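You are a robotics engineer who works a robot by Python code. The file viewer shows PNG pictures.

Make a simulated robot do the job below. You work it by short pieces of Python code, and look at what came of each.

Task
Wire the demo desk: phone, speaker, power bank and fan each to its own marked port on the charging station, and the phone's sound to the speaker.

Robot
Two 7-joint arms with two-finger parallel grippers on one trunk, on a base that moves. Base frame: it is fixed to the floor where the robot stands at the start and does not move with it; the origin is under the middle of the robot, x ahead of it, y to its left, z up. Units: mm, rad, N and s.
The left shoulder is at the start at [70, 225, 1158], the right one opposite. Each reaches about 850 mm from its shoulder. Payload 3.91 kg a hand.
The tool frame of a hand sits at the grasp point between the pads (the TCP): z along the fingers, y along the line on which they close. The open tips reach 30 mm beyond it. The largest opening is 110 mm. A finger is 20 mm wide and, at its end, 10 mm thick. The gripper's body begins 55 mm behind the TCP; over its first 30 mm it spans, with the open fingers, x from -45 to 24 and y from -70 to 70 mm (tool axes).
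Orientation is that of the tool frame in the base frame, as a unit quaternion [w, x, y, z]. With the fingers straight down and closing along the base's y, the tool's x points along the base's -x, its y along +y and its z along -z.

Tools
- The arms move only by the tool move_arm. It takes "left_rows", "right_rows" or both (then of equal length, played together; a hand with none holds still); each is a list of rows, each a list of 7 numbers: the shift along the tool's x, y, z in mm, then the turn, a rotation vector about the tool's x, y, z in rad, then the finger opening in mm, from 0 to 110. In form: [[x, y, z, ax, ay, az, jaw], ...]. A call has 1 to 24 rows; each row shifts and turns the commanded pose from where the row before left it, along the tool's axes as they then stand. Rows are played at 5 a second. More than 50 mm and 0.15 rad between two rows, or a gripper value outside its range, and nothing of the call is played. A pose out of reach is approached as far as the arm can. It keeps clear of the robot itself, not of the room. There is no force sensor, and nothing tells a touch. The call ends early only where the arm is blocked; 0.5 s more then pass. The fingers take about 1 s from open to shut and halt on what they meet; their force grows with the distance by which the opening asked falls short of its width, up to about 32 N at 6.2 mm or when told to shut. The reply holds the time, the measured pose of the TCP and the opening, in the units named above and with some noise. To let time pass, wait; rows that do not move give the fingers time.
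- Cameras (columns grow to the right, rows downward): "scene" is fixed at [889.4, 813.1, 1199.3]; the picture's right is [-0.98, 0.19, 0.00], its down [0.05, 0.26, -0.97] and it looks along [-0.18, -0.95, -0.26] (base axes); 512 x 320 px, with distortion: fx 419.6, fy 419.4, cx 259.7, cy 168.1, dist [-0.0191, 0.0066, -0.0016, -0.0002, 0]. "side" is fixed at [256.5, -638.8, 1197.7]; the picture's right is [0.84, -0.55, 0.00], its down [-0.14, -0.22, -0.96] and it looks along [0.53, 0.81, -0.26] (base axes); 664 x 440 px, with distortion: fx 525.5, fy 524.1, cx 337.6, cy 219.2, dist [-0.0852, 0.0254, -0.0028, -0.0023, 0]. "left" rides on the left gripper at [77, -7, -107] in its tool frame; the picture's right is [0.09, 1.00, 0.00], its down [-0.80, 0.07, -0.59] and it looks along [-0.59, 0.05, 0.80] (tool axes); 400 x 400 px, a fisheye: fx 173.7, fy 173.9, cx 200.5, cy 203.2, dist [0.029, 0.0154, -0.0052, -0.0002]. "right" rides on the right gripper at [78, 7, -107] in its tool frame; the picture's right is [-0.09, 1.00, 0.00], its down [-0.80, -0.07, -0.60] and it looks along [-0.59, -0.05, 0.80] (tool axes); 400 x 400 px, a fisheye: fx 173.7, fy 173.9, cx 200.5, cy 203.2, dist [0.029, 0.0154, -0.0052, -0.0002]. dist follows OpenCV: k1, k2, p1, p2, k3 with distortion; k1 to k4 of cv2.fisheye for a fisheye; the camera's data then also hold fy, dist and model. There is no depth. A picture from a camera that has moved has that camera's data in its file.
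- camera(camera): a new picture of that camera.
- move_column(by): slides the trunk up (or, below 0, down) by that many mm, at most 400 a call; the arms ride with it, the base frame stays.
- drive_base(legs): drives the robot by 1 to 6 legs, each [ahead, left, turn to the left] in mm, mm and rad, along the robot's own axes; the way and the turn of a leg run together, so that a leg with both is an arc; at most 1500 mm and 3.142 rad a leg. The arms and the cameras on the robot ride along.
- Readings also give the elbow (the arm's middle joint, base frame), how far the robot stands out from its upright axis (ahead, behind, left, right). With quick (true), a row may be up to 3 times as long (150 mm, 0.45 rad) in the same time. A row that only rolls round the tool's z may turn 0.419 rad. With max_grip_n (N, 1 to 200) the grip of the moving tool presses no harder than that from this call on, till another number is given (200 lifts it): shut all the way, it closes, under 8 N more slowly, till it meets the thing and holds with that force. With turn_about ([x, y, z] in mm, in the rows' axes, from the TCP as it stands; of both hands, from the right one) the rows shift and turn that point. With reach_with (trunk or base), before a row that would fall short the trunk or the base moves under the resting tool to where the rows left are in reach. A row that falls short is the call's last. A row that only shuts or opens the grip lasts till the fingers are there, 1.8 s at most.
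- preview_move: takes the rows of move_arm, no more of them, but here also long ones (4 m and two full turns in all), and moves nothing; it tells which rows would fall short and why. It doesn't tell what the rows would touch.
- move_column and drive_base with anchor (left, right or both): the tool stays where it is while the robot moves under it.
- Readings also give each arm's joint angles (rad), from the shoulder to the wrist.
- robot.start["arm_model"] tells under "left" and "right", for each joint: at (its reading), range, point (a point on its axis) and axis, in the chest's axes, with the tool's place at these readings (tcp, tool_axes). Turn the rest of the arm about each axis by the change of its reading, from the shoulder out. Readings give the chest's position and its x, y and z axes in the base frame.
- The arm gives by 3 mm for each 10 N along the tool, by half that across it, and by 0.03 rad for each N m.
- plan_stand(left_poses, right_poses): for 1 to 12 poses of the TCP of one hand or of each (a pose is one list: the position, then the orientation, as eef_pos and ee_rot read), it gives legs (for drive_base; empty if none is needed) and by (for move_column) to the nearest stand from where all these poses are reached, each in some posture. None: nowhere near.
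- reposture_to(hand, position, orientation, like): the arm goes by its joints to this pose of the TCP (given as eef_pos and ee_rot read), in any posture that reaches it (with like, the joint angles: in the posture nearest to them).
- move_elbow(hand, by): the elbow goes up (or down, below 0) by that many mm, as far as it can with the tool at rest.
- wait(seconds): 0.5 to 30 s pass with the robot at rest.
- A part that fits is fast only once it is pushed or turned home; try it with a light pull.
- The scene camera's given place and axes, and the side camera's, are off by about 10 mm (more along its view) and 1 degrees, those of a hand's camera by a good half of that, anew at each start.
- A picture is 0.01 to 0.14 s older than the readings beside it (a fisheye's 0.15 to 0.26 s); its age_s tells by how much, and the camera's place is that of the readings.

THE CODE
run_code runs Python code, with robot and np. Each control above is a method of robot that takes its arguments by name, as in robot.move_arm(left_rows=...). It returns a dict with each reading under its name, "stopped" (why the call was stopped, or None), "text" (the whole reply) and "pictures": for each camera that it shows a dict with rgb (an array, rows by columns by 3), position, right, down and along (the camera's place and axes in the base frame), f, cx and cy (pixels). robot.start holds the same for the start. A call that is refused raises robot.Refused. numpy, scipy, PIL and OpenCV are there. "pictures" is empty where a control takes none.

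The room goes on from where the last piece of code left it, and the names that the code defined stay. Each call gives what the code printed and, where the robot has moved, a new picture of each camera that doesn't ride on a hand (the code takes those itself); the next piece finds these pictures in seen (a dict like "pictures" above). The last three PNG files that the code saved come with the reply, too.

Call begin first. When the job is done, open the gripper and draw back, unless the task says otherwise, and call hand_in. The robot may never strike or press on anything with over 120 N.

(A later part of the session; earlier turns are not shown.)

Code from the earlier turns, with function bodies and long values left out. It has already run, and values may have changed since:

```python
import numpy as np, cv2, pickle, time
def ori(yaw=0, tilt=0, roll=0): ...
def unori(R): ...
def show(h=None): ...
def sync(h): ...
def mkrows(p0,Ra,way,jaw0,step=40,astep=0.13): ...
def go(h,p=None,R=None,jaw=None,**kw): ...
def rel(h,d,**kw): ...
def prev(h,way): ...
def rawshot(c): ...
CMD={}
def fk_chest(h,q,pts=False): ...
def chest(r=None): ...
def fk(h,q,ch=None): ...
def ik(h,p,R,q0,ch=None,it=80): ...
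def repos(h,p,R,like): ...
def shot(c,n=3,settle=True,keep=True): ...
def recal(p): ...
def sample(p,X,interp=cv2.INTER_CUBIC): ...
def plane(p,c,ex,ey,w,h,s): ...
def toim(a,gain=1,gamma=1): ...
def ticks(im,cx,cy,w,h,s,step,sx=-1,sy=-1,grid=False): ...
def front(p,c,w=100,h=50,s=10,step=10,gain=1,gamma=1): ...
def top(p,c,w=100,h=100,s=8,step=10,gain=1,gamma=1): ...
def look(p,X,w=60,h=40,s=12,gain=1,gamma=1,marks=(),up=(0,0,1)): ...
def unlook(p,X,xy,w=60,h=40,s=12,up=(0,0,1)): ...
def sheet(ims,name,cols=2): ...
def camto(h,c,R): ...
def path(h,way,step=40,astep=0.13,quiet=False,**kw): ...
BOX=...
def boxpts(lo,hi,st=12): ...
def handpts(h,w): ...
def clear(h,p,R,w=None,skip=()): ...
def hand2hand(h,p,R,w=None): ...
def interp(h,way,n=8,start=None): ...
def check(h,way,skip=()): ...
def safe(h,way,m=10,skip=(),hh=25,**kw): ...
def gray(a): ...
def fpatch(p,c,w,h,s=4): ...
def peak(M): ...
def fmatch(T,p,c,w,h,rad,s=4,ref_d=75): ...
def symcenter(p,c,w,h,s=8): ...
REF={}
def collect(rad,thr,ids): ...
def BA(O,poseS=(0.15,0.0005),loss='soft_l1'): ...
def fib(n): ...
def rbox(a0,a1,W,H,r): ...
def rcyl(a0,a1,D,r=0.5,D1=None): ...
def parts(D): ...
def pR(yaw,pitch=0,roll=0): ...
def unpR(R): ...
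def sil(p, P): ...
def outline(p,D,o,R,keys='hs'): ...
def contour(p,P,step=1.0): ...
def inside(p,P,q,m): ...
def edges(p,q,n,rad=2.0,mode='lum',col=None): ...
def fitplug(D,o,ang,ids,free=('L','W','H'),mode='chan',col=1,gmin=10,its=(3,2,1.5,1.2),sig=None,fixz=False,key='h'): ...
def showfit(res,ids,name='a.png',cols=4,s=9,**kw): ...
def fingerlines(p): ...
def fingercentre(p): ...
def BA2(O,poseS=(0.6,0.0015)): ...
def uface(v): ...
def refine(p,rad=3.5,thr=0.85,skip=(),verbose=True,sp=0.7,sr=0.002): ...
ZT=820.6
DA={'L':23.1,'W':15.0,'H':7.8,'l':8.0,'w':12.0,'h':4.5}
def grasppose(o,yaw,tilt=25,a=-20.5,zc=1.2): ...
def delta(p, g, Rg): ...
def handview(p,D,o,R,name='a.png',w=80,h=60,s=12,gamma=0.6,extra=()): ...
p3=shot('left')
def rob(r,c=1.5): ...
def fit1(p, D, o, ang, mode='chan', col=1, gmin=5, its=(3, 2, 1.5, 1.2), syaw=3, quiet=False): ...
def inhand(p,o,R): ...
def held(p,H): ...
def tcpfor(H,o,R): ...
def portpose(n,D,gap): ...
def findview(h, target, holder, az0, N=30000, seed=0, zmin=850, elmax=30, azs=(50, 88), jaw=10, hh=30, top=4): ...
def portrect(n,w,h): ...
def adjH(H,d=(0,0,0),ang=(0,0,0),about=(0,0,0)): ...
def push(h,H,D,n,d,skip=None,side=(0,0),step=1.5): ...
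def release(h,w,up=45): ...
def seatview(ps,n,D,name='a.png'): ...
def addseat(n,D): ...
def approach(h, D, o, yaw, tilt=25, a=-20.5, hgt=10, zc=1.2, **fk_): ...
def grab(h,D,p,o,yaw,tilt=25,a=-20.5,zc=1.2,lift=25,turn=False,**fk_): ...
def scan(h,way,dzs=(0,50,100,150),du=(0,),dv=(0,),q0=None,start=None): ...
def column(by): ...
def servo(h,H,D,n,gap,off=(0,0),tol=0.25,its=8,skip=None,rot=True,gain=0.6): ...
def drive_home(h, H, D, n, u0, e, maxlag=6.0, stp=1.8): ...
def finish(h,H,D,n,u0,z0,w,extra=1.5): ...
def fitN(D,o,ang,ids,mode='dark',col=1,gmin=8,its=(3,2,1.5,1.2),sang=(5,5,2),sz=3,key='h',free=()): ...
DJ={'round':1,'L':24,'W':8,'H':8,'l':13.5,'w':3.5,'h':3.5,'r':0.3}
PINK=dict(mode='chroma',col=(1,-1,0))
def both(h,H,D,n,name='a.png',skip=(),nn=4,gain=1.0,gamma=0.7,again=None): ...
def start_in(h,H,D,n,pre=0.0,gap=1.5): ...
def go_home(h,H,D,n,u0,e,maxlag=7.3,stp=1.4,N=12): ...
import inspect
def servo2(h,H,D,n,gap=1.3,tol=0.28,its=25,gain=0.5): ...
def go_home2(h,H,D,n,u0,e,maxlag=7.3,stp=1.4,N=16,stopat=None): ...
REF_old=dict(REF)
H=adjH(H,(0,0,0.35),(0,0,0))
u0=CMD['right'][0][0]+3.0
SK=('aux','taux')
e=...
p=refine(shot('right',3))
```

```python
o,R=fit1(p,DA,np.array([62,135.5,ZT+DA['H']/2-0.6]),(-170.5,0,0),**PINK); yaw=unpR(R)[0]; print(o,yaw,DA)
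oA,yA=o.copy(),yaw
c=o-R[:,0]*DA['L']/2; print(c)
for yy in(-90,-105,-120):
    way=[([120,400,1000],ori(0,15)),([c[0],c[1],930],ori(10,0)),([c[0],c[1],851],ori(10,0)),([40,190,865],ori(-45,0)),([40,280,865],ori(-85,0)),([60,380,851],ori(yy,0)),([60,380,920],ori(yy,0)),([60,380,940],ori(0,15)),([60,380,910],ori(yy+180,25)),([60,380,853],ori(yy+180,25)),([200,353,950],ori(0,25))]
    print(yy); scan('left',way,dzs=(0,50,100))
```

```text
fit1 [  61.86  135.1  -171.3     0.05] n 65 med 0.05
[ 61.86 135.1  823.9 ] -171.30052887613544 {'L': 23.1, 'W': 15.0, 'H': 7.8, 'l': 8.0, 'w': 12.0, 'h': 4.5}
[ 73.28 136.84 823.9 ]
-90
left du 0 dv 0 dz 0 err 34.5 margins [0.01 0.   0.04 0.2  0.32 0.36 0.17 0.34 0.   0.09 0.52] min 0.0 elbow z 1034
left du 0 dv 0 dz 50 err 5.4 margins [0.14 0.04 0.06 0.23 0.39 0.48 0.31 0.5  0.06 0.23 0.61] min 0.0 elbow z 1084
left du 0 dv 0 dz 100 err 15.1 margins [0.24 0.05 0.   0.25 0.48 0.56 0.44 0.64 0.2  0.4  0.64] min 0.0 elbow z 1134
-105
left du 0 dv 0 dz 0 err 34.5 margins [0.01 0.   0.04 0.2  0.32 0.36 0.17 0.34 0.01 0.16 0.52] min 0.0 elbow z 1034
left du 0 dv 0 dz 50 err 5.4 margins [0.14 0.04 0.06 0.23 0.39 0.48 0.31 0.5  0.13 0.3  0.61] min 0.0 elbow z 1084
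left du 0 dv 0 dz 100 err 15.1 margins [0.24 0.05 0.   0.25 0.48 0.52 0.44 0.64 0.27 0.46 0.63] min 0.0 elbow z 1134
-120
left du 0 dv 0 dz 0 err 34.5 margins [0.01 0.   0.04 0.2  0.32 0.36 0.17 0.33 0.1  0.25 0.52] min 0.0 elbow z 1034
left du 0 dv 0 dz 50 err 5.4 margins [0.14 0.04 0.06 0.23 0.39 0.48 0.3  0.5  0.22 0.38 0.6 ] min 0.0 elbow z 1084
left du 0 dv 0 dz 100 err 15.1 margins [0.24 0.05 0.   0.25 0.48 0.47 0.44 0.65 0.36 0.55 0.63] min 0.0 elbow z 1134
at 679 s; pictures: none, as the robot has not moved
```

```python
for t in(15,25,35):
    way=[([150,400,1000],ori(0,25)),([c[0]-10,c[1],910],ori(10,t)),([c[0]-10,c[1],851],ori(10,t)),([40,190,865],ori(-45,t)),([40,280,865],ori(-85,t)),([60,380,851],ori(-115,t)),([60,380,910],ori(-115,t))]
    print('tilt',t); scan('left',way,dzs=(50,100))
for t in(0,20):
    way=[([c[0],c[1],930],ori(10,t)),([c[0],c[1],851],ori(10,t)),([40,170,865],ori(-45,t)),([50,200,865],ori(-70,t)),([55,220,865],ori(-90,t)),([60,240,865],ori(-105,t))]
    print('tilt',t); scan('right',way,dzs=(50,100))
```

```text
tilt 15
left du 0 dv 0 dz 50 err 0.0 margins [0.23 0.18 0.18 0.48 0.41 0.47 0.44] min 0.05 elbow z 1111
left du 0 dv 0 dz 100 err 0.0 margins [0.38 0.19 0.1  0.47 0.58 0.5  0.46] min 0.1 elbow z 1163
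tilt 25
left du 0 dv 0 dz 50 err 0.0 margins [0.23 0.24 0.2  0.62 0.61 0.51 0.49] min 0.08 elbow z 1117
left du 0 dv 0 dz 100 err 0.0 margins [0.38 0.21 0.12 0.58 0.73 0.54 0.51] min 0.12 elbow z 1164
tilt 35
left du 0 dv 0 dz 50 err 0.0 margins [0.23 0.25 0.18 0.71 0.78 0.54 0.53] min 0.07 elbow z 1125
left du 0 dv 0 dz 100 err 0.0 margins [0.38 0.2  0.08 0.65 0.86 0.56 0.55] min 0.08 elbow z 1164
tilt 0
right du 0 dv 0 dz 50 err 10.8 margins [0.32 0.39 0.   0.47 0.47 0.43] min 0.0 elbow z 1084
right du 0 dv 0 dz 100 err 0.0 margins [0.36 0.47 0.44 0.51 0.44 0.37] min 0.32 elbow z 1135
tilt 20
right du 0 dv 0 dz 50 err 0.0 margins [0.5  0.71 0.55 0.36 0.25 0.19] min 0.19 elbow z 1097
right du 0 dv 0 dz 100 err 0.0 margins [0.63 0.88 0.67 0.51 0.41 0.37] min 0.37 elbow z 1141
at 679 s; pictures: none, as the robot has not moved
```

```python
safe('right',[([150,20,1030],ori(0,25)),([130,-40,1040],ori(0,30))],quiet=True)
column(70)
def revgrasp(o,yaw,D,tilt=25,a=-20.5,zc=0.8):
    d=np.array([np.cos(np.radians(yaw)),np.sin(np.radians(yaw)),0]); y2=(yaw+360)%360-180
    return grasppose(o-d*D['L'],y2,tilt,a,zc)
g,Rg=revgrasp(oA,yA,DA); print(g,unori(Rg))
safe('left',[([170,400,1000],ori(0,25),27),([90,200,930],Rg),(g+[0,0,40],Rg)],quiet=True)
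p=refine(shot('left')); o,R=fit1(p,DA,oA,(yA,0,0),**PINK); yaw=unpR(R)[0]
g,Rg=revgrasp(o,yaw,DA); cc,_=delta(p,g+[0,0,10],Rg); go('left',cc,Rg,step=15,quiet=True)
p=refine(shot('left')); o,R=fit1(p,DA,o,(yaw,0,0),**PINK); yaw=unpR(R)[0]
handview(p,DA,o,R,extra=fingerlines(p)); print('tcp',p['tcp'][0],unori(p['tcp'][1]),'want',revgrasp(o,yaw,DA)[0])
look(p,o,w=40,h=30,s=25,gamma=0.8).save('b.png')
```

```text
None
left t 682.5 pos [ 150.18  598.88 1130.  ] ori [ 0.09 30.3   0.2 ] w 9.3 | err [ 0.18 -1.12 -0.  ] [ 0.2  -0.3   0.09] q [ 1.35  1.37 -1.47  2.21 -1.1  -0.48  2.28]
right t 682.5 pos [ 128.18  -39.89 1106.8 ] ori [-0.34 30.02 -0.1 ] w 30.2 | err [-1.82  0.11 -3.2 ] [-0.1  -0.02 -0.34] q [ 1.21  1.57 -1.46  2.21 -0.91 -0.43  2.06]
[ 60.86 134.94 852.82] [ 8.7 25.   0. ]
Traceback (most recent call last):
  File "code130", line 7, in <module>
    safe('left',[([170,400,1000],ori(0,25),27),([90,200,930],Rg),(g+[0,0,40],Rg)],quiet=True)
    ~~~~^^^^^^^^^^^^^^^^^^^^^^^^^^^^^^^^^^^^^^^^^^^^^^^^^^^^^^^^^^^^^^^^^^^^^^^^^^^^^^^^^^^^^
RuntimeError: left hand would fall short: row 3 (row 3: the arm would meet the robot's body; short by 15.0 mm and 0.0 rad; the last pose is in reach with the trunk moved by -150.0 mm; with reach_with the robot looks for a place from which the rows are in reach)
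at 682 s; pictures: scene, side
```

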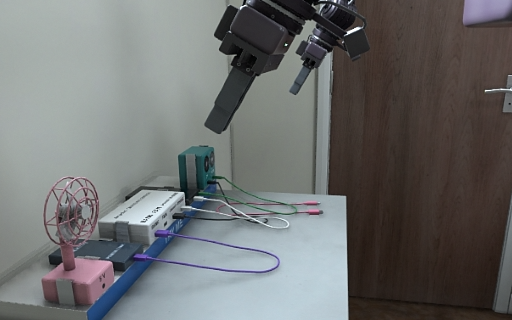

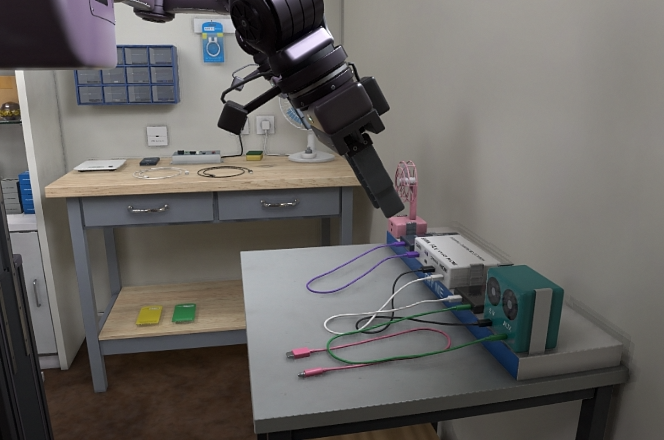

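```python
column(28)
g,Rg=revgrasp(oA,yA,DA,tilt=20,a=-21); print(g)
way=[([130,80,980],ori(5,22)),(g+[0,0,40],Rg),(g,Rg),([35,165,868],ori(-35,20)),([35,220,868],ori(-75,20)),([50,280,868],ori(-100,20)),([62,320,853],ori(-110,20)),([62,320,900],ori(-110,20))]
scan('right',way,dzs=(0,))
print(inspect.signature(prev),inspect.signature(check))
print(prev('right',way))
```

```text
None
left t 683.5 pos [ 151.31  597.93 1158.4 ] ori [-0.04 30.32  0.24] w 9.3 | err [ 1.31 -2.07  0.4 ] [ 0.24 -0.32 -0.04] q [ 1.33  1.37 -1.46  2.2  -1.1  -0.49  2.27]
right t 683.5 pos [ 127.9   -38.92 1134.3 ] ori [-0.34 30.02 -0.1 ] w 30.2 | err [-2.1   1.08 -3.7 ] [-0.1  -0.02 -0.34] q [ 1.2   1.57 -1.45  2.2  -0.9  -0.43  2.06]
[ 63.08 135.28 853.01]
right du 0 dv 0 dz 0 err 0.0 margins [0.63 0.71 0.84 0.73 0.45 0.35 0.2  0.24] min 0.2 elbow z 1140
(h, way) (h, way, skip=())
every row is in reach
at 684 s; pictures: scene, side
```

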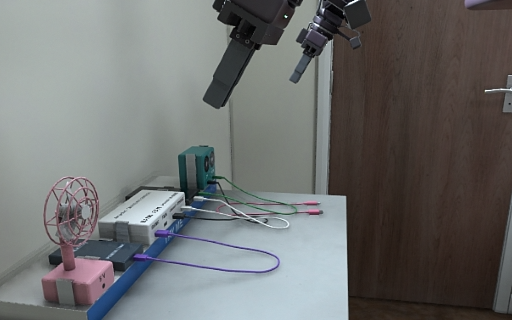

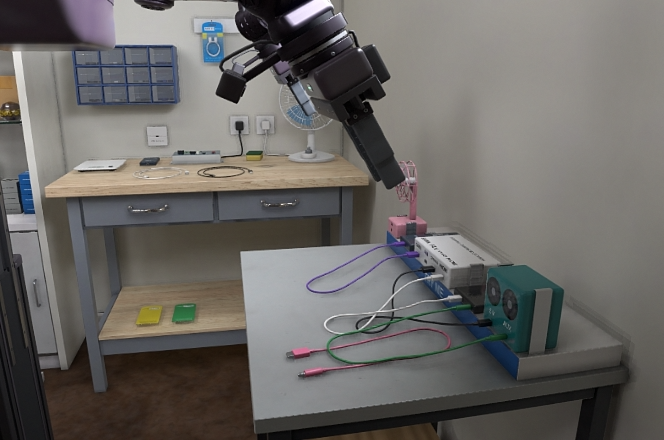

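```python
for (uu,vv,yy) in((58,305,70),(62,330,70),(70,330,60)):
    w2=[([170,450,1020],ori(10,25)),([110,370,930],ori(40,25)),([uu,vv,895],ori(yy,25)),([uu,vv,853],ori(yy,25)),([uu+20,vv,900],ori(yy-10,25)),([200,353,950],ori(0,25))]
    scan('left',w2,dzs=(0,)); prev('left',w2)
safe('right',[([130,80,980],ori(5,22),27),(g+[0,0,40],Rg)],quiet=True)
p=refine(shot('right')); o,R=fit1(p,DA,oA,(yA,0,0),**PINK); yaw=unpR(R)[0]
g,Rg=revgrasp(o,yaw,DA,20,-21); cc,_=delta(p,g+[0,0,10],Rg); go('right',cc,Rg,step=15,quiet=True)
p=refine(shot('right',5)); o,R=fit1(p,DA,o,(yaw,0,0),**PINK); yaw=unpR(R)[0]
handview(p,DA,o,R,extra=fingerlines(p)); print('tcp',p['tcp'][0],unori(p['tcp'][1]),'want',revgrasp(o,yaw,DA,20,-21)[0])
look(p,o,w=40,h=30,s=25,gamma=0.8).save('b.png')
```

```text
left du 0 dv 0 dz 0 err 0.0 margins [0.27 0.48 0.32 0.37 0.38 0.64] min 0.22 elbow z 1149
left du 0 dv 0 dz 0 err 0.0 margins [0.27 0.48 0.33 0.43 0.39 0.63] min 0.22 elbow z 1147
left du 0 dv 0 dz 0 err 0.0 margins [0.27 0.48 0.39 0.47 0.46 0.63] min 0.22 elbow z 1147
refine: none
fit1 [  67.33  134.83 -171.46    0.11] n 82 med 0.17
refine: none
fit1 [  66.75  134.85 -170.17    0.11] n 87 med 0.23
tcp [ 67.09 133.81 863.53] [ 8.51 20.11 -0.08] want [ 67.97 135.06 853.01]
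at 688 s; pictures: scene, side, a.png, b.png
```

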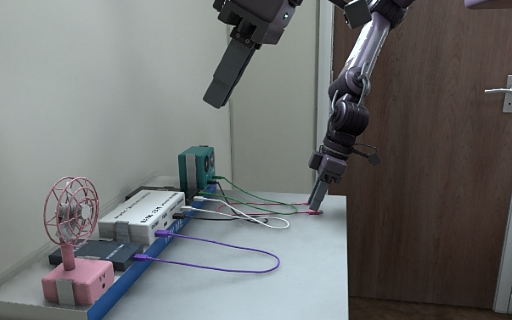

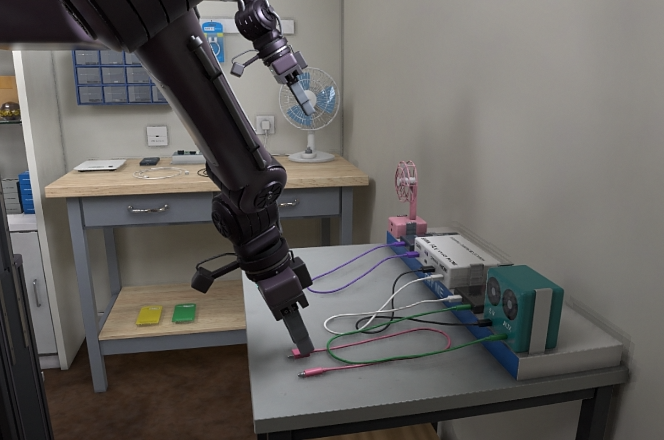

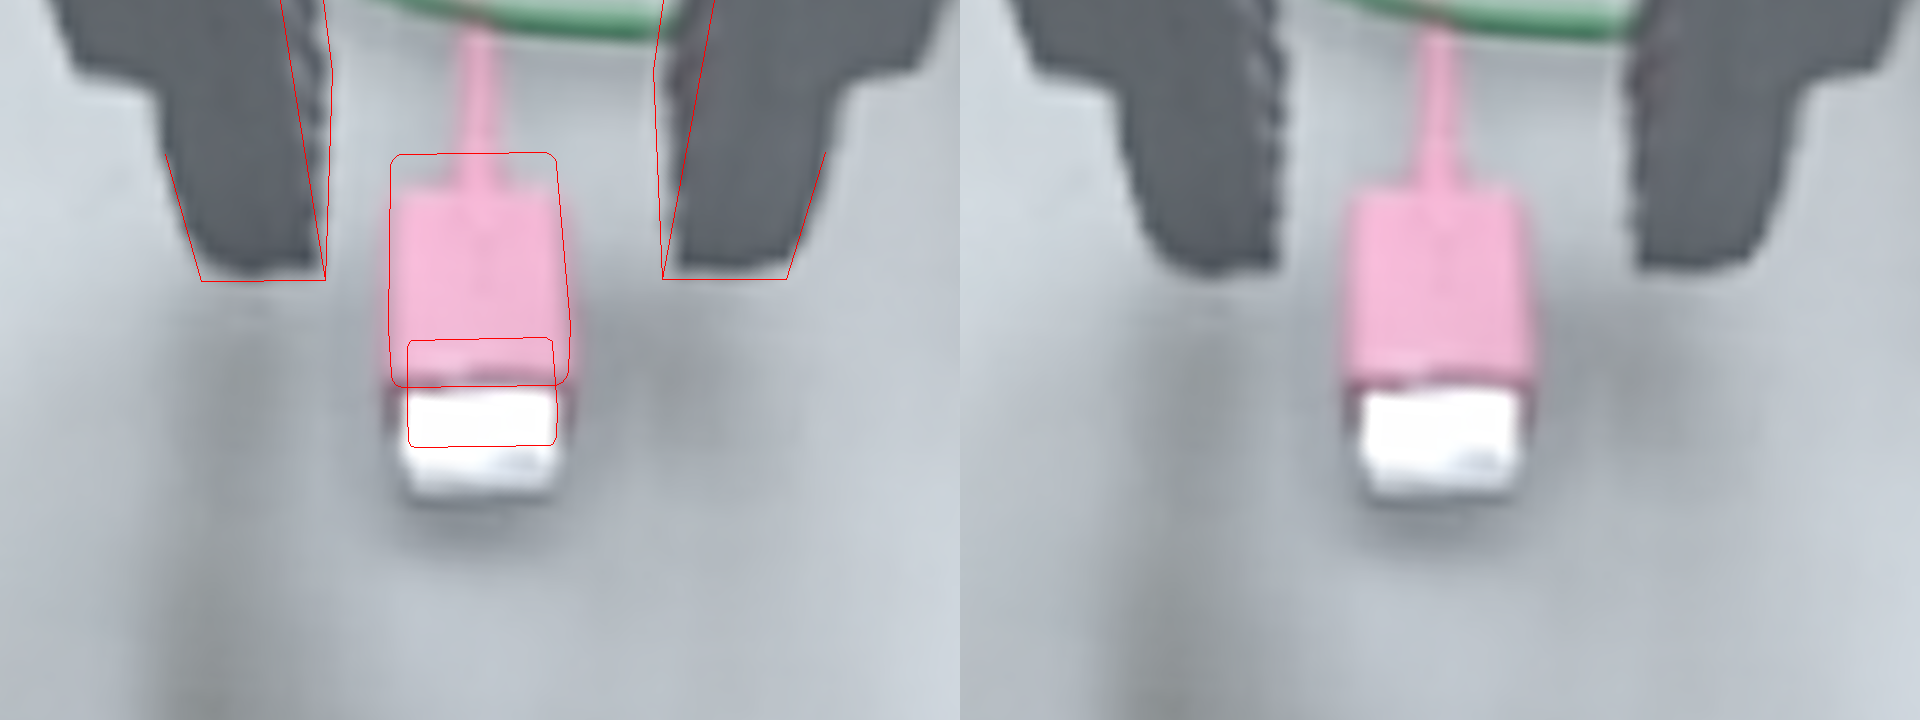

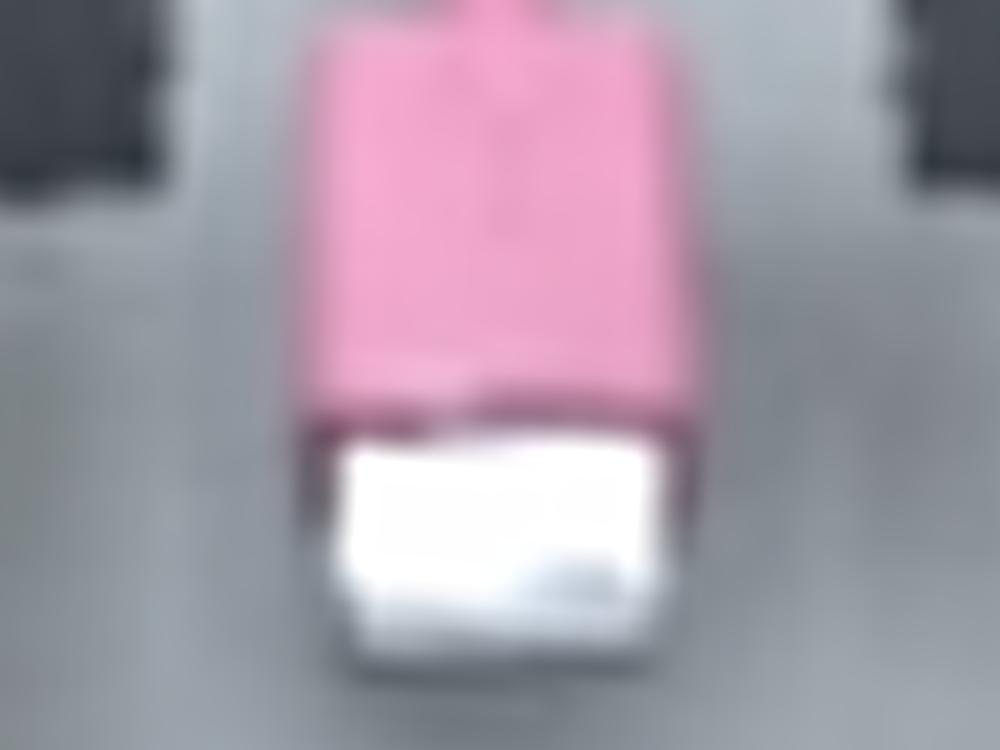

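```python
g,Rg=revgrasp(np.array([61.9,134.9,823.9]),-171.2,DA,20,-21,zc=0.5)
cc,_=delta(p,g,Rg); go('right',cc+[0,0,8],step=6,quiet=True); go('right',cc,step=4,quiet=True)
p1=shot('right'); print(p1['tcp'][0],g)
zc_cmd=CMD['right'][0][2]; zc_meas=p1['tcp'][0][2]
go('right',jaw=0,quiet=True); p2=shot('right'); print(p2['w'])
HA=inhand(p2,np.array([61.9,134.9,823.9]),pR((-171.2,0,0)))
rel('right',[0,0,12],step=6,quiet=True); p3=shot('right'); print(p3['w'])
sheet([look(q,held(q,HA)[0],w=50,h=50,s=12,gamma=0.6,marks=outline(q,DA,*held(q,HA))) for q in(p1,p2,p3)],'a.png',3)
```

```text
[ 63.43 135.03 852.93] [ 63.12 135.09 852.71]
14.1
Traceback (most recent call last):
  File "code133", line 6, in <module>
    HA=inhand(p2,np.array([61.9,134.9,823.9]),pR((-171.2,0,0)))
                                              ~~^^^^^^^^^^^^^^
ValueError: setting an array element with a sequence. The requested array has an inhomogeneous shape after 1 dimensions. The detected shape was (3,) + inhomogeneous part.
at 692 s; pictures: scene, side
```

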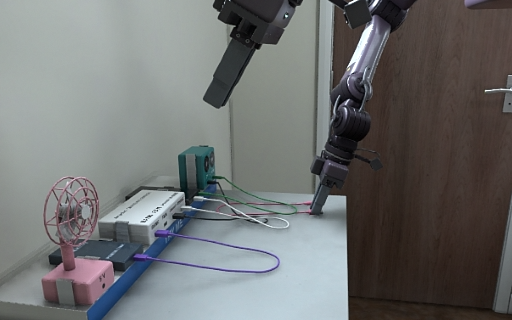

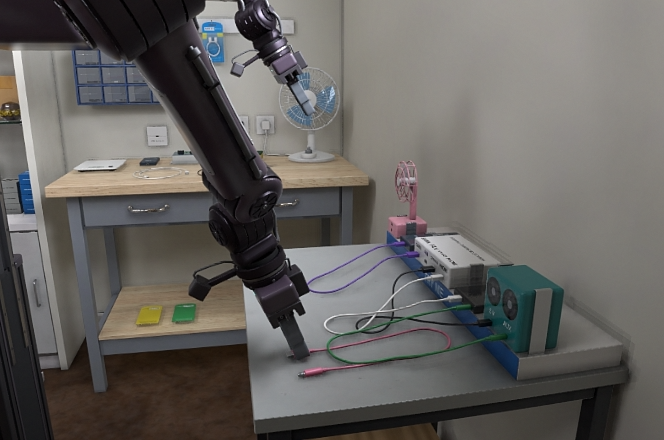

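```python
HA=inhand(p2,np.array([61.9,134.9,823.9]),pR(-171.2,0,0))
rel('right',[0,0,12],step=6,quiet=True); p3=shot('right'); print(p3['w'])
z=CMD['right'][0][2]
safe('right',[([40,145,z],ori(-15,20)),([30,175,z],ori(-45,20)),([32,225,z],ori(-78,20)),([45,280,z],ori(-98,20)),([62,325,z],ori(-110,20))],m=5,quiet=True,step=15,astep=0.1)
p4=shot('right')
sheet([look(q,held(q,HA)[0],w=50,h=50,s=12,gamma=0.6,marks=outline(q,DA,*held(q,HA))) for q in(p2,p3,p4)],'a.png',3)
top(p4,[130,230,ZT+3],w=420,h=280,s=3.2,step=50).save('b.png')
```

```text
14.1
Traceback (most recent call last):
  File "code134", line 4, in <module>
    safe('right',[([40,145,z],ori(-15,20)),([30,175,z],ori(-45,20)),([32,225,z],ori(-78,20)),([45,280,z],ori(-98,20)),([62,325,z],ori(-110,20))],m=5,quiet=True,step=15,astep=0.1)
    ~~~~^^^^^^^^^^^^^^^^^^^^^^^^^^^^^^^^^^^^^^^^^^^^^^^^^^^^^^^^^^^^^^^^^^^^^^^^^^^^^^^^^^^^^^^^^^^^^^^^^^^^^^^^^^^^^^^^^^^^^^^^^^^^^^^^^^^^^^^^^^^^^^^^^^^^^^^^^^^^^^^^^^^^^^^^^^
RuntimeError: right hand would fall short: row 5 (row 5: the arm would meet the robot's body; short by 3.0 mm and 0.017 rad; the last pose is in reach with the trunk moved by -50.0 mm; with reach_with the robot looks for a place from which the rows are in reach)
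at 693 s; pictures: scene, side
```

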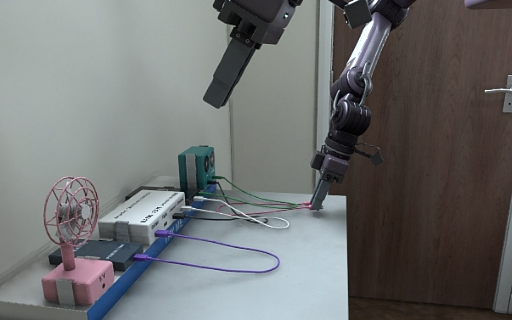

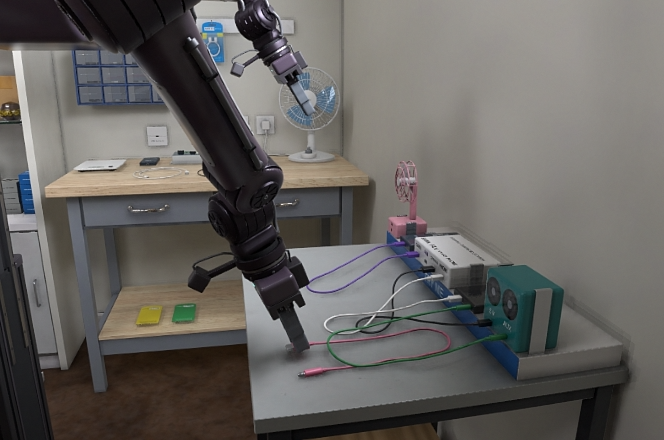

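```python
for (uu,vv,yy) in((66,290,-105),(66,300,-100),(75,310,-105),(70,270,-110)):
    w1=[([40,145,z],ori(-15,20)),([30,175,z],ori(-45,20)),([35,215,z],ori(-78,20)),([uu,vv,z],ori(yy,20)),([uu,vv,z-12],ori(yy,20)),([uu,vv,z+50],ori(yy,20))]
    y2=yy+180; d=np.array([np.cos(np.radians(y2)),np.sin(np.radians(y2))]); q=np.array([uu,vv])-d*20
    w2=[([170,450,1020],ori(10,25)),([110,370,930],ori(40,25)),([*q,895],ori(y2,25)),([*q,853],ori(y2,25)),([q[0]+20,q[1],900],ori(y2-10,25)),([200,353,950],ori(0,25))]
    print(uu,vv,yy,'R:',prev('right',w1),'\n   L:',prev('left',w2))
```

```text
66 290 -105 R: every row is in reach 
   L: left hand would fall short: row 3, 4, 5, 6 (row 3: the arm would meet the other arm; short by 20.0 mm and 0.105 rad; another posture of the arm reaches the last pose; with reach_with the robot looks for a place from which the rows are in reach)
66 300 -100 R: every row is in reach 
   L: left hand would fall short: row 4 (row 4: the arm would meet the robot's body; short by 4.0 mm and 0.0 rad; another posture of the arm reaches the last pose; with reach_with the robot looks for a place from which the rows are in reach)
75 310 -105 R: every row is in reach 
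   L: every row is in reach
70 270 -110 R: every row is in reach 
   L: left hand would fall short: row 3, 4, 5, 6 (row 3: the arm would meet the other arm; short by 40.0 mm and 0.175 rad; another posture of the arm reaches the last pose; with reach_with the robot looks for a place from which the rows are in reach)
at 693 s; pictures: scene, side
```

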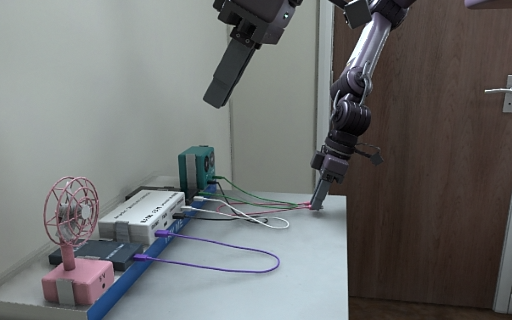

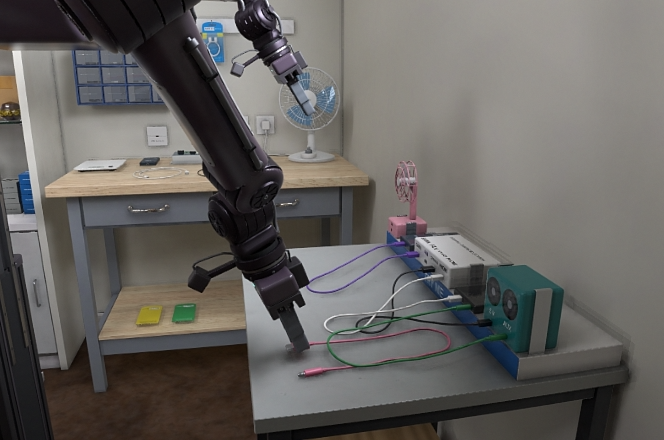

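```python
safe('right',[([40,145,z],ori(-15,20)),([32,175,z],ori(-45,20)),([40,220,z],ori(-78,20)),([62,270,z],ori(-98,20)),([86,310,z],ori(-107,20))],m=5,quiet=True,step=15,astep=0.1)
p4=shot('right')
sheet([look(q,held(q,HA)[0],w=50,h=50,s=12,gamma=0.6,marks=outline(q,DA,*held(q,HA))) for q in(p2,p3,p4)],'a.png',3)
top(p4,[130,230,ZT+3],w=420,h=280,s=3.2,step=50).save('b.png')
```

```text
at 700 s; pictures: scene, side, a.png, b.png
```

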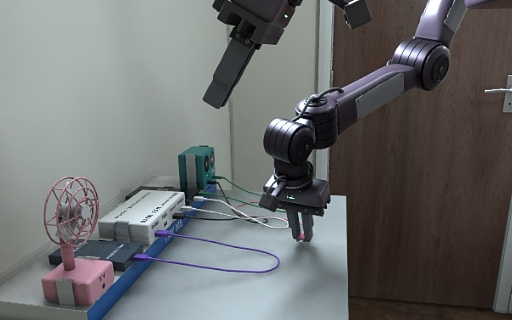

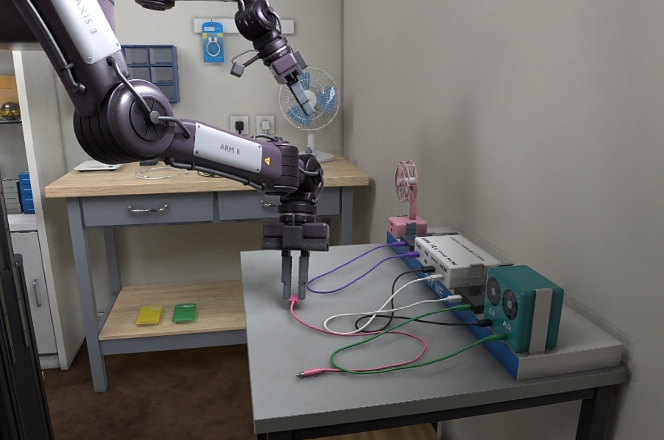

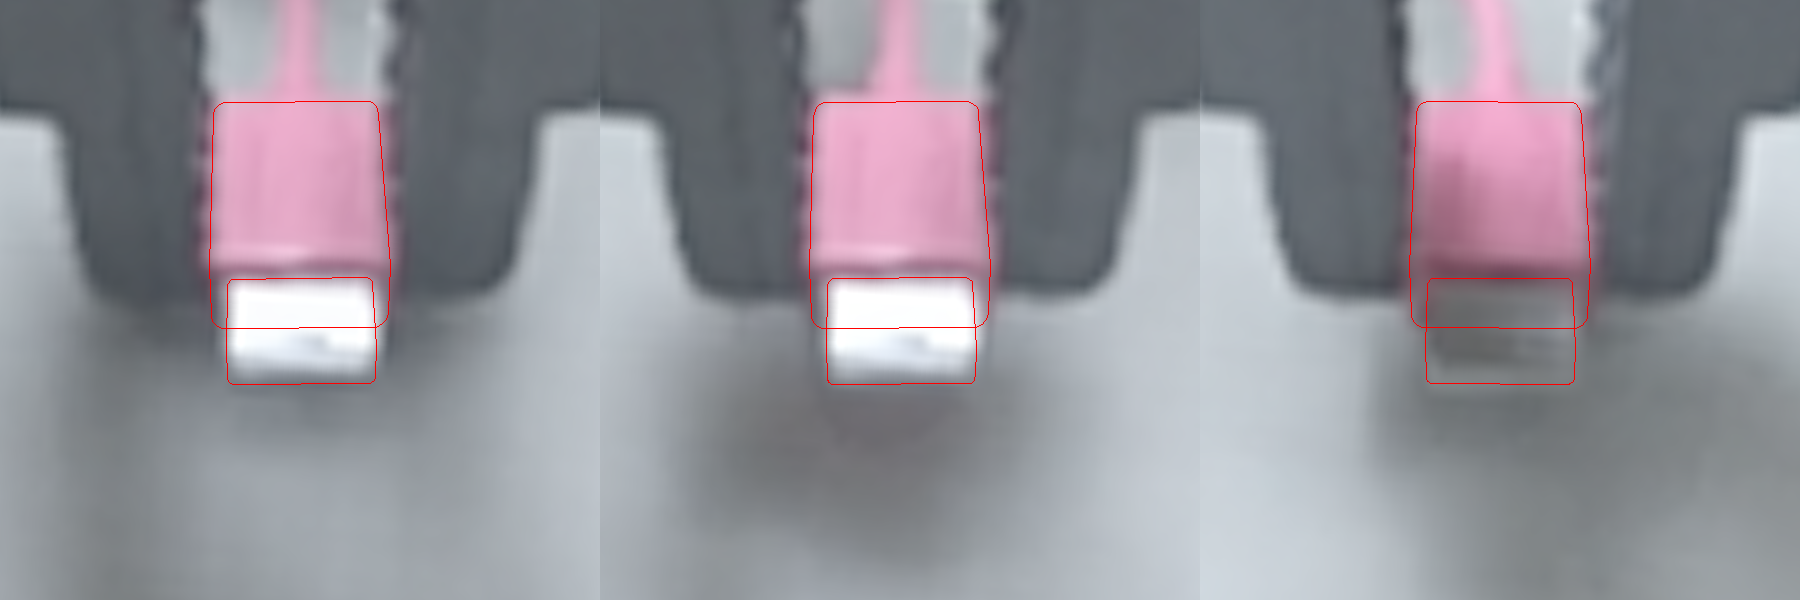

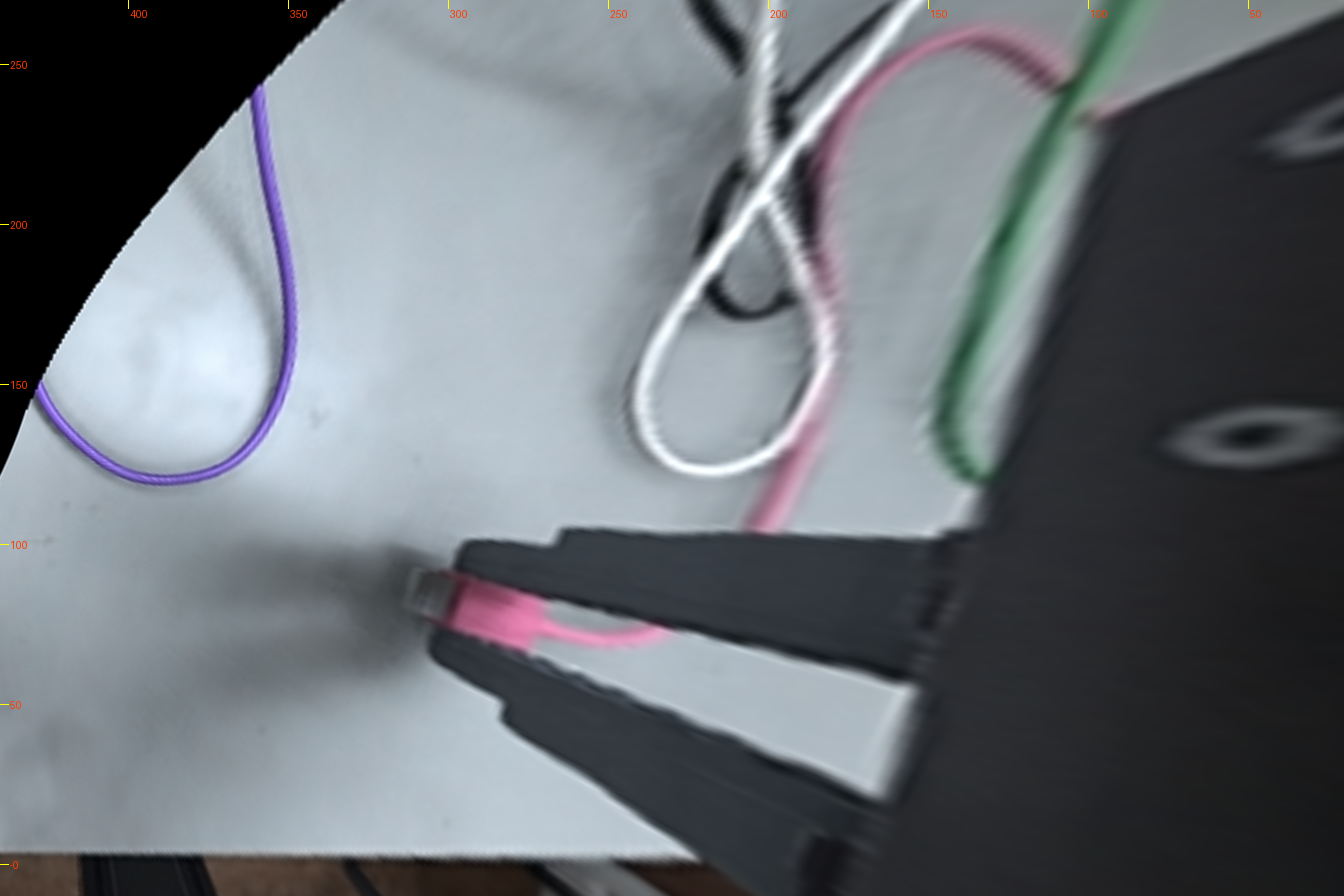

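```python
dz=p4['tcp'][0][2]-zc_meas; print(dz)
rel('right',[0,0,-(dz-2)],step=4,quiet=True); q=shot('right',1); dz=q['tcp'][0][2]-zc_meas; print(dz)
rel('right',[0,0,-(dz-0.2)],step=2,quiet=True); q=shot('right',1); print(q['tcp'][0][2]-zc_meas)
oL,RL=held(q,HA)
go('right',jaw=30,quiet=True)
rel('right',[0,0,45],step=10,quiet=True)
p=shot('right'); print(oL,unpR(RL))
top(p,[90,290,ZT+3],w=160,h=120,s=8,step=20).save('b.png')
```

```text
11.530230910154273
0.8726558115001808
0.13796466013218378
[ 85.47 312.58 824.42] [72.96 -0.12 -0.68]
at 705 s; pictures: scene, side, b.png
```

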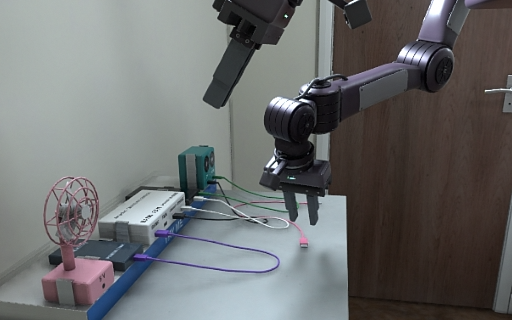

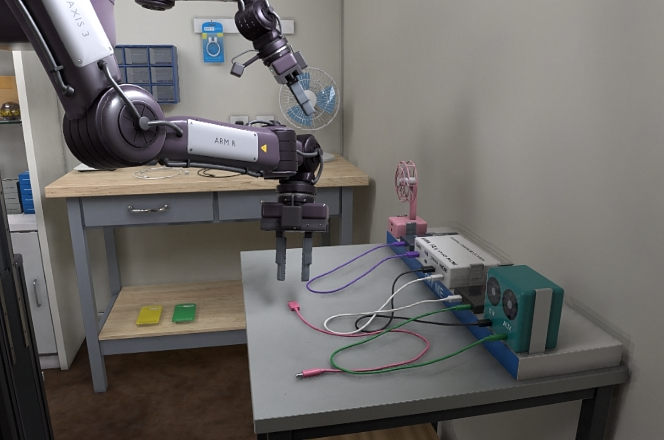

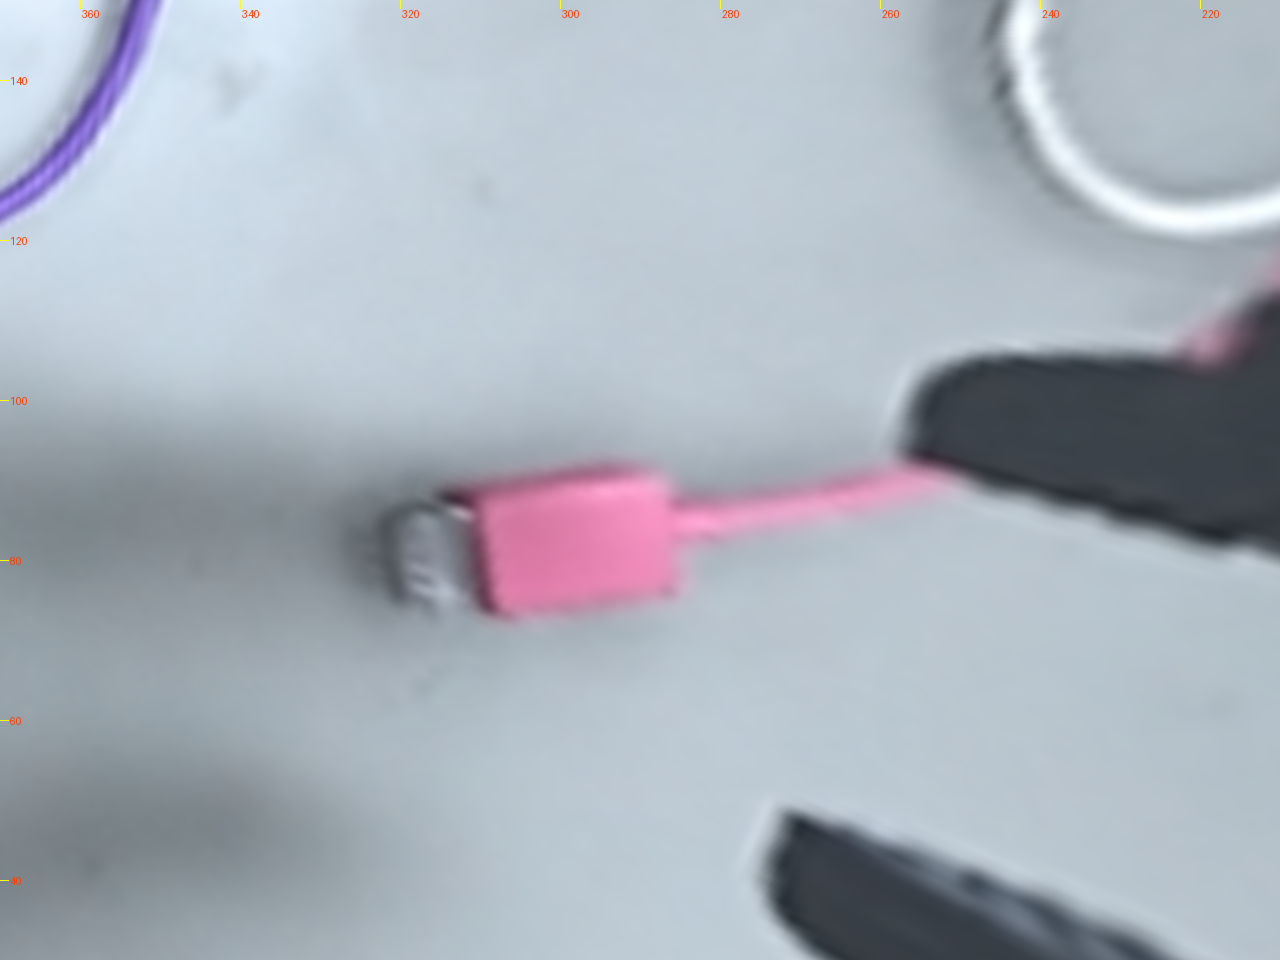

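```python
oA=np.array([81,311.5,823.9]); yA=98
g,Rg=grasppose(oA,yA,25,-20.5,0.6); print(g)
tp,tR=tcpfor((np.array([-9.5,0,33.5]),ori(0,25).T),*portpose('sFAN',DA,6)); print(tp)
way=[([110,270,930],ori(-60,15)),([130,250,950],ori(0,15)),([110,260,930],ori(60,20)),(g+[0,0,40],Rg),(g,Rg),(g+[0,0,30],Rg),([150,340,930],ori(45,25)),([250,353,930],ori(0,25)),(tp,tR)]
scan('right',way,dzs=(0,-50,-100)); print(prev('right',way))
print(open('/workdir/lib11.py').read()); print(BOX)
```

```text
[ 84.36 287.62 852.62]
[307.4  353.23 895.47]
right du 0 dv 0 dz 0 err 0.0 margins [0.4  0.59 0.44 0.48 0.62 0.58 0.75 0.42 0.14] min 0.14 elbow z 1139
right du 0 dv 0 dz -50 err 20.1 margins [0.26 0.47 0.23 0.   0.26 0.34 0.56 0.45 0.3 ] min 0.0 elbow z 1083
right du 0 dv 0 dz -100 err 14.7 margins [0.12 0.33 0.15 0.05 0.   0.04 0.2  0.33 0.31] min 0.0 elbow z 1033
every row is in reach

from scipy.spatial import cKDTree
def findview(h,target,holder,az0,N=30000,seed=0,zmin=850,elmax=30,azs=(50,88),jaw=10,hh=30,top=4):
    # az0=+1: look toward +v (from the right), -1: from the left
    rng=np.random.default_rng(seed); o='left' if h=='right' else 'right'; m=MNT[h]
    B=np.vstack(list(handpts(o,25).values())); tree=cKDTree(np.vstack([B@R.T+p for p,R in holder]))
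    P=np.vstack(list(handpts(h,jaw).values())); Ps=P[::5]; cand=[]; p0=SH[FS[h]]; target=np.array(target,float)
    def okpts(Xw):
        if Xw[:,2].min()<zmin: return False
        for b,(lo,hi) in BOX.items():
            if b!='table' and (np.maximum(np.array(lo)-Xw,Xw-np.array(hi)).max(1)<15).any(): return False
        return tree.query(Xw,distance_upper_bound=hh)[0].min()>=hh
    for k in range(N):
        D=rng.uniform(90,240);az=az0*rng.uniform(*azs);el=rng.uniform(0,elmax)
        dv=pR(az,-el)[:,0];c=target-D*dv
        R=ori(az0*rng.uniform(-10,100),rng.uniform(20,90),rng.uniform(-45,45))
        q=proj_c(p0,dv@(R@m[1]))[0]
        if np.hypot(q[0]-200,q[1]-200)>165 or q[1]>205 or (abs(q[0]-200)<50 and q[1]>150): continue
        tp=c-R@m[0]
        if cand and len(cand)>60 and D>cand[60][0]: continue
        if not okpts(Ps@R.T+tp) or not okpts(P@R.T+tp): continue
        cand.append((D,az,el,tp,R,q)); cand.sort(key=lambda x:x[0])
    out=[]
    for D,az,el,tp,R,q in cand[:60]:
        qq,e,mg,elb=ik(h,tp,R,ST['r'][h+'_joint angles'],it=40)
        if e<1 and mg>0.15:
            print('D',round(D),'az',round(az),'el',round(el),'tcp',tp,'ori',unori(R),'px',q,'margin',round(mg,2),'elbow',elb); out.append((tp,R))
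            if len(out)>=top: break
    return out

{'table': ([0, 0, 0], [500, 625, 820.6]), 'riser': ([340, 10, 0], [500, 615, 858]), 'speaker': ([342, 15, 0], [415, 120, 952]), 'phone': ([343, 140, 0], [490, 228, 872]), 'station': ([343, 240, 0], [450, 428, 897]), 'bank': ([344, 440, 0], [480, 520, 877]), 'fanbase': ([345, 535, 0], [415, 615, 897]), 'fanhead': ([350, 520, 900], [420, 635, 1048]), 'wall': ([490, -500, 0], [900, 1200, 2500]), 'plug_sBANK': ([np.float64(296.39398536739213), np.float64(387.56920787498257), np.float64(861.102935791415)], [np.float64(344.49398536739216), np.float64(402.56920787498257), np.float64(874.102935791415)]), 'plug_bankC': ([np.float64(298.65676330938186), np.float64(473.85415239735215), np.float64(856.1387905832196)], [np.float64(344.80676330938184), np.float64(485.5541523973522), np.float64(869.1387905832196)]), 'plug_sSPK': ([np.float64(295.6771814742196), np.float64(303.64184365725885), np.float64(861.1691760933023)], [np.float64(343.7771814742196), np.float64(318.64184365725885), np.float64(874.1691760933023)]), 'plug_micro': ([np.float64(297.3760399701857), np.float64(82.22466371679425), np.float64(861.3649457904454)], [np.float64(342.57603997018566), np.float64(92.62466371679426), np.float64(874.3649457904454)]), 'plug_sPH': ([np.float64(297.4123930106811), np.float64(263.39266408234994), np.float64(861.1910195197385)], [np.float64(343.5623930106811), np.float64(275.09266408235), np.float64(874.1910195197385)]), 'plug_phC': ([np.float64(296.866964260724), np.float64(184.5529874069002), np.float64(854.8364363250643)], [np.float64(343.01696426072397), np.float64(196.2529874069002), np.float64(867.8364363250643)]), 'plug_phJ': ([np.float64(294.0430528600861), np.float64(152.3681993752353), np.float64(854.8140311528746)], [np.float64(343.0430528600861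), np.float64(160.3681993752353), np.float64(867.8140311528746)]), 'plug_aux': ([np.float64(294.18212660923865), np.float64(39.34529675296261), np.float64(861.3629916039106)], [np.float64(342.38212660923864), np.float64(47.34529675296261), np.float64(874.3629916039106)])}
at 705 s; pictures: scene, side
```

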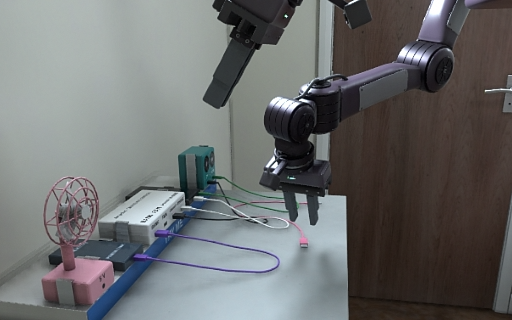

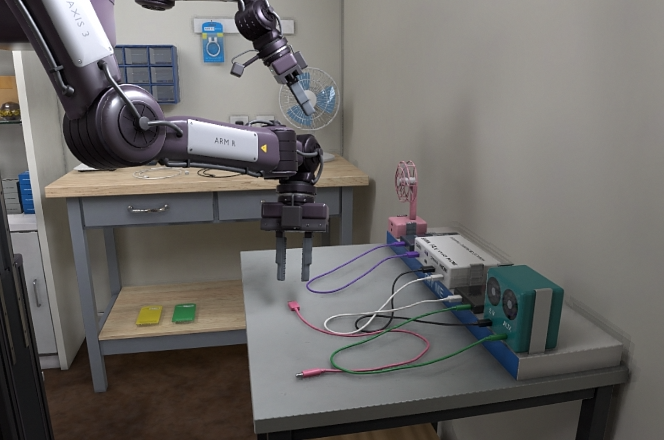

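```python
safe('right',[([95,295,925],ori(-100,18),27),([110,270,935],ori(-60,15)),([130,250,950],ori(0,15)),([110,260,930],ori(60,20)),(g+[0,0,40],Rg)],quiet=True)
p,o,yaw=approach('right',DA,oA,yA,25,-20.5,zc=0.6,**PINK); print(o,yaw)
```

```text
refine 414 d [ 0.05 -0.    0.39] [-0.   -0.06 -0.  ] {'sFAN': 0.12, 'tFAN': 0.13}
fit1 [ 82.48 311.15  98.23   0.13] n 84 med 0.09
refine 415 d [ 0.24 -0.61 -0.81] [-0.04  0.09 -0.08] {'sFAN': 0.17, 'tFAN': 0.11}
fit1 [ 82.22 311.99  98.8    0.18] n 86 med 0.07
tcp [ 85.8  287.77 862.42] [97.74 24.88 -0.09] want [ 85.68 288.12 852.62]
[ 82.22 311.99 823.9 ] 98.79684073204037
at 714 s; pictures: scene, side, a.png
```

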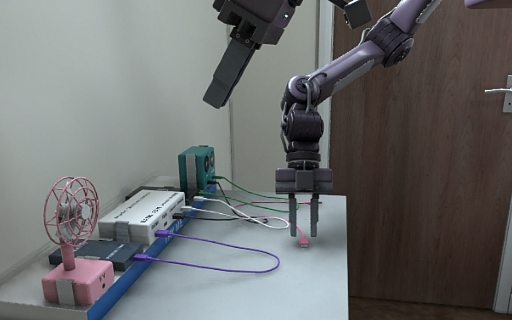

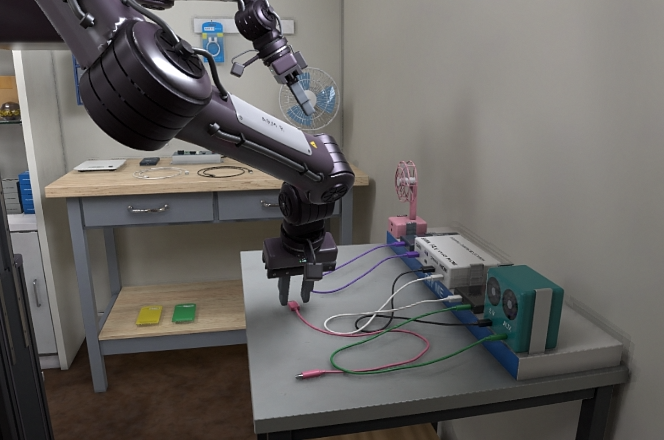

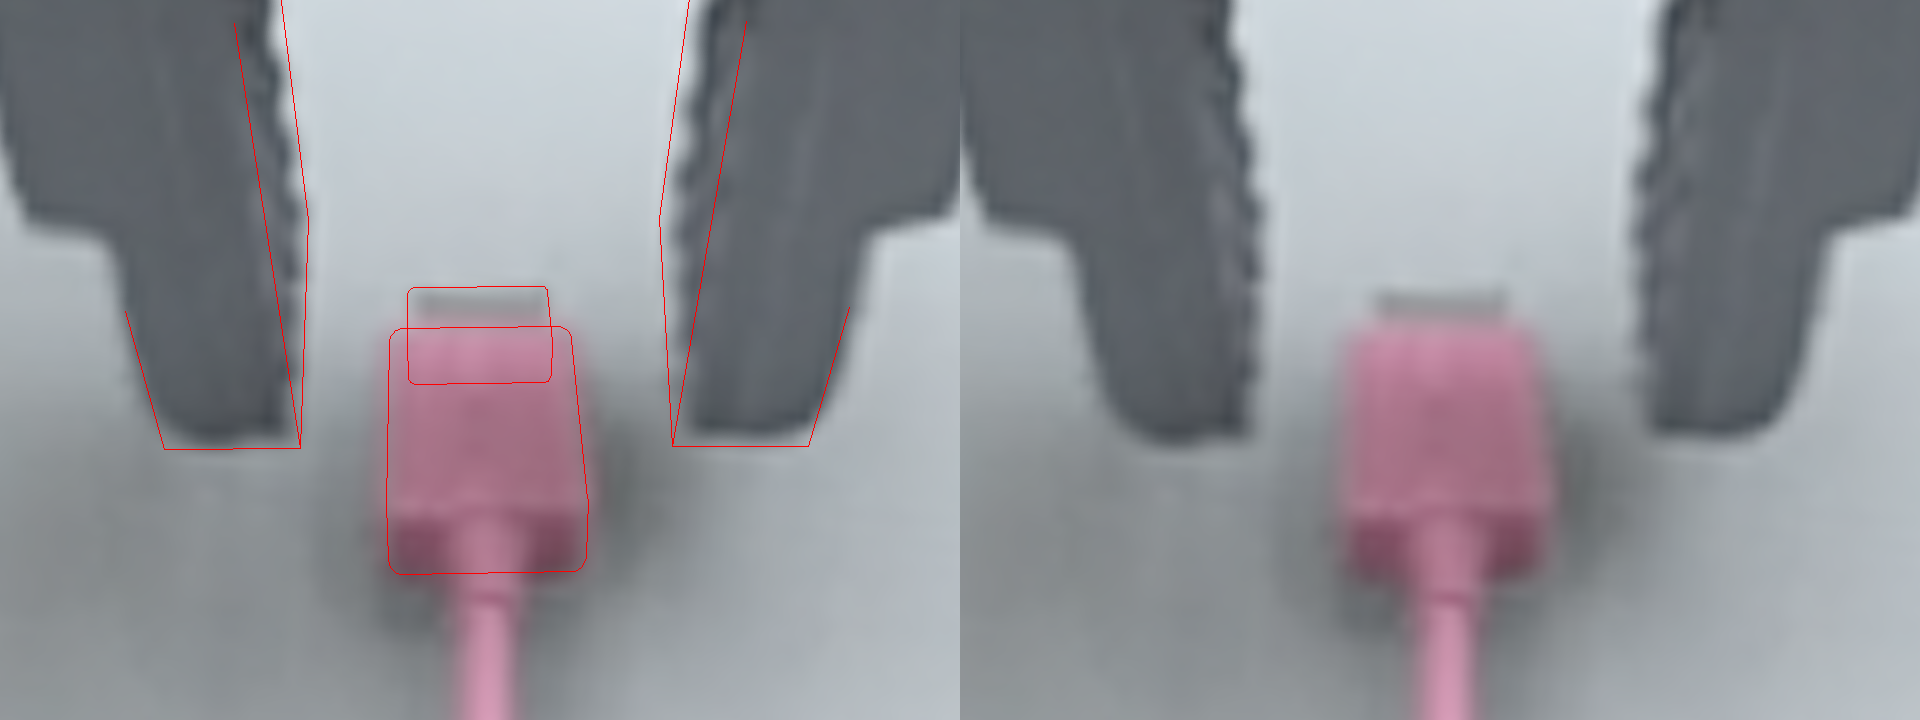

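```python
H=grab('right',DA,p,o,yaw,25,-21.5,0.7,25,turn=True,**PINK); print(H)
```

```text
refine 416 d [-0.1  -0.   -0.05] [-0.02 -0.01  0.  ] {'sFAN': 0.15, 'tFAN': 0.14}
fit1 [ 83.58 312.56  98.24   0.15] n 87 med 0.09
tcp [ 88.24 287.62 853.27] [98.77 24.8   0.05] inhand [-10.7    0.78  37.3 ]
w 14.3
w 14.3
(array([-10.7,   0. ,  37.3]), array([[-0.91,  0.  , -0.42],
       [ 0.  ,  1.  ,  0.  ],
       [ 0.42,  0.  , -0.91]]))
at 718 s; pictures: scene, side, a.png
```

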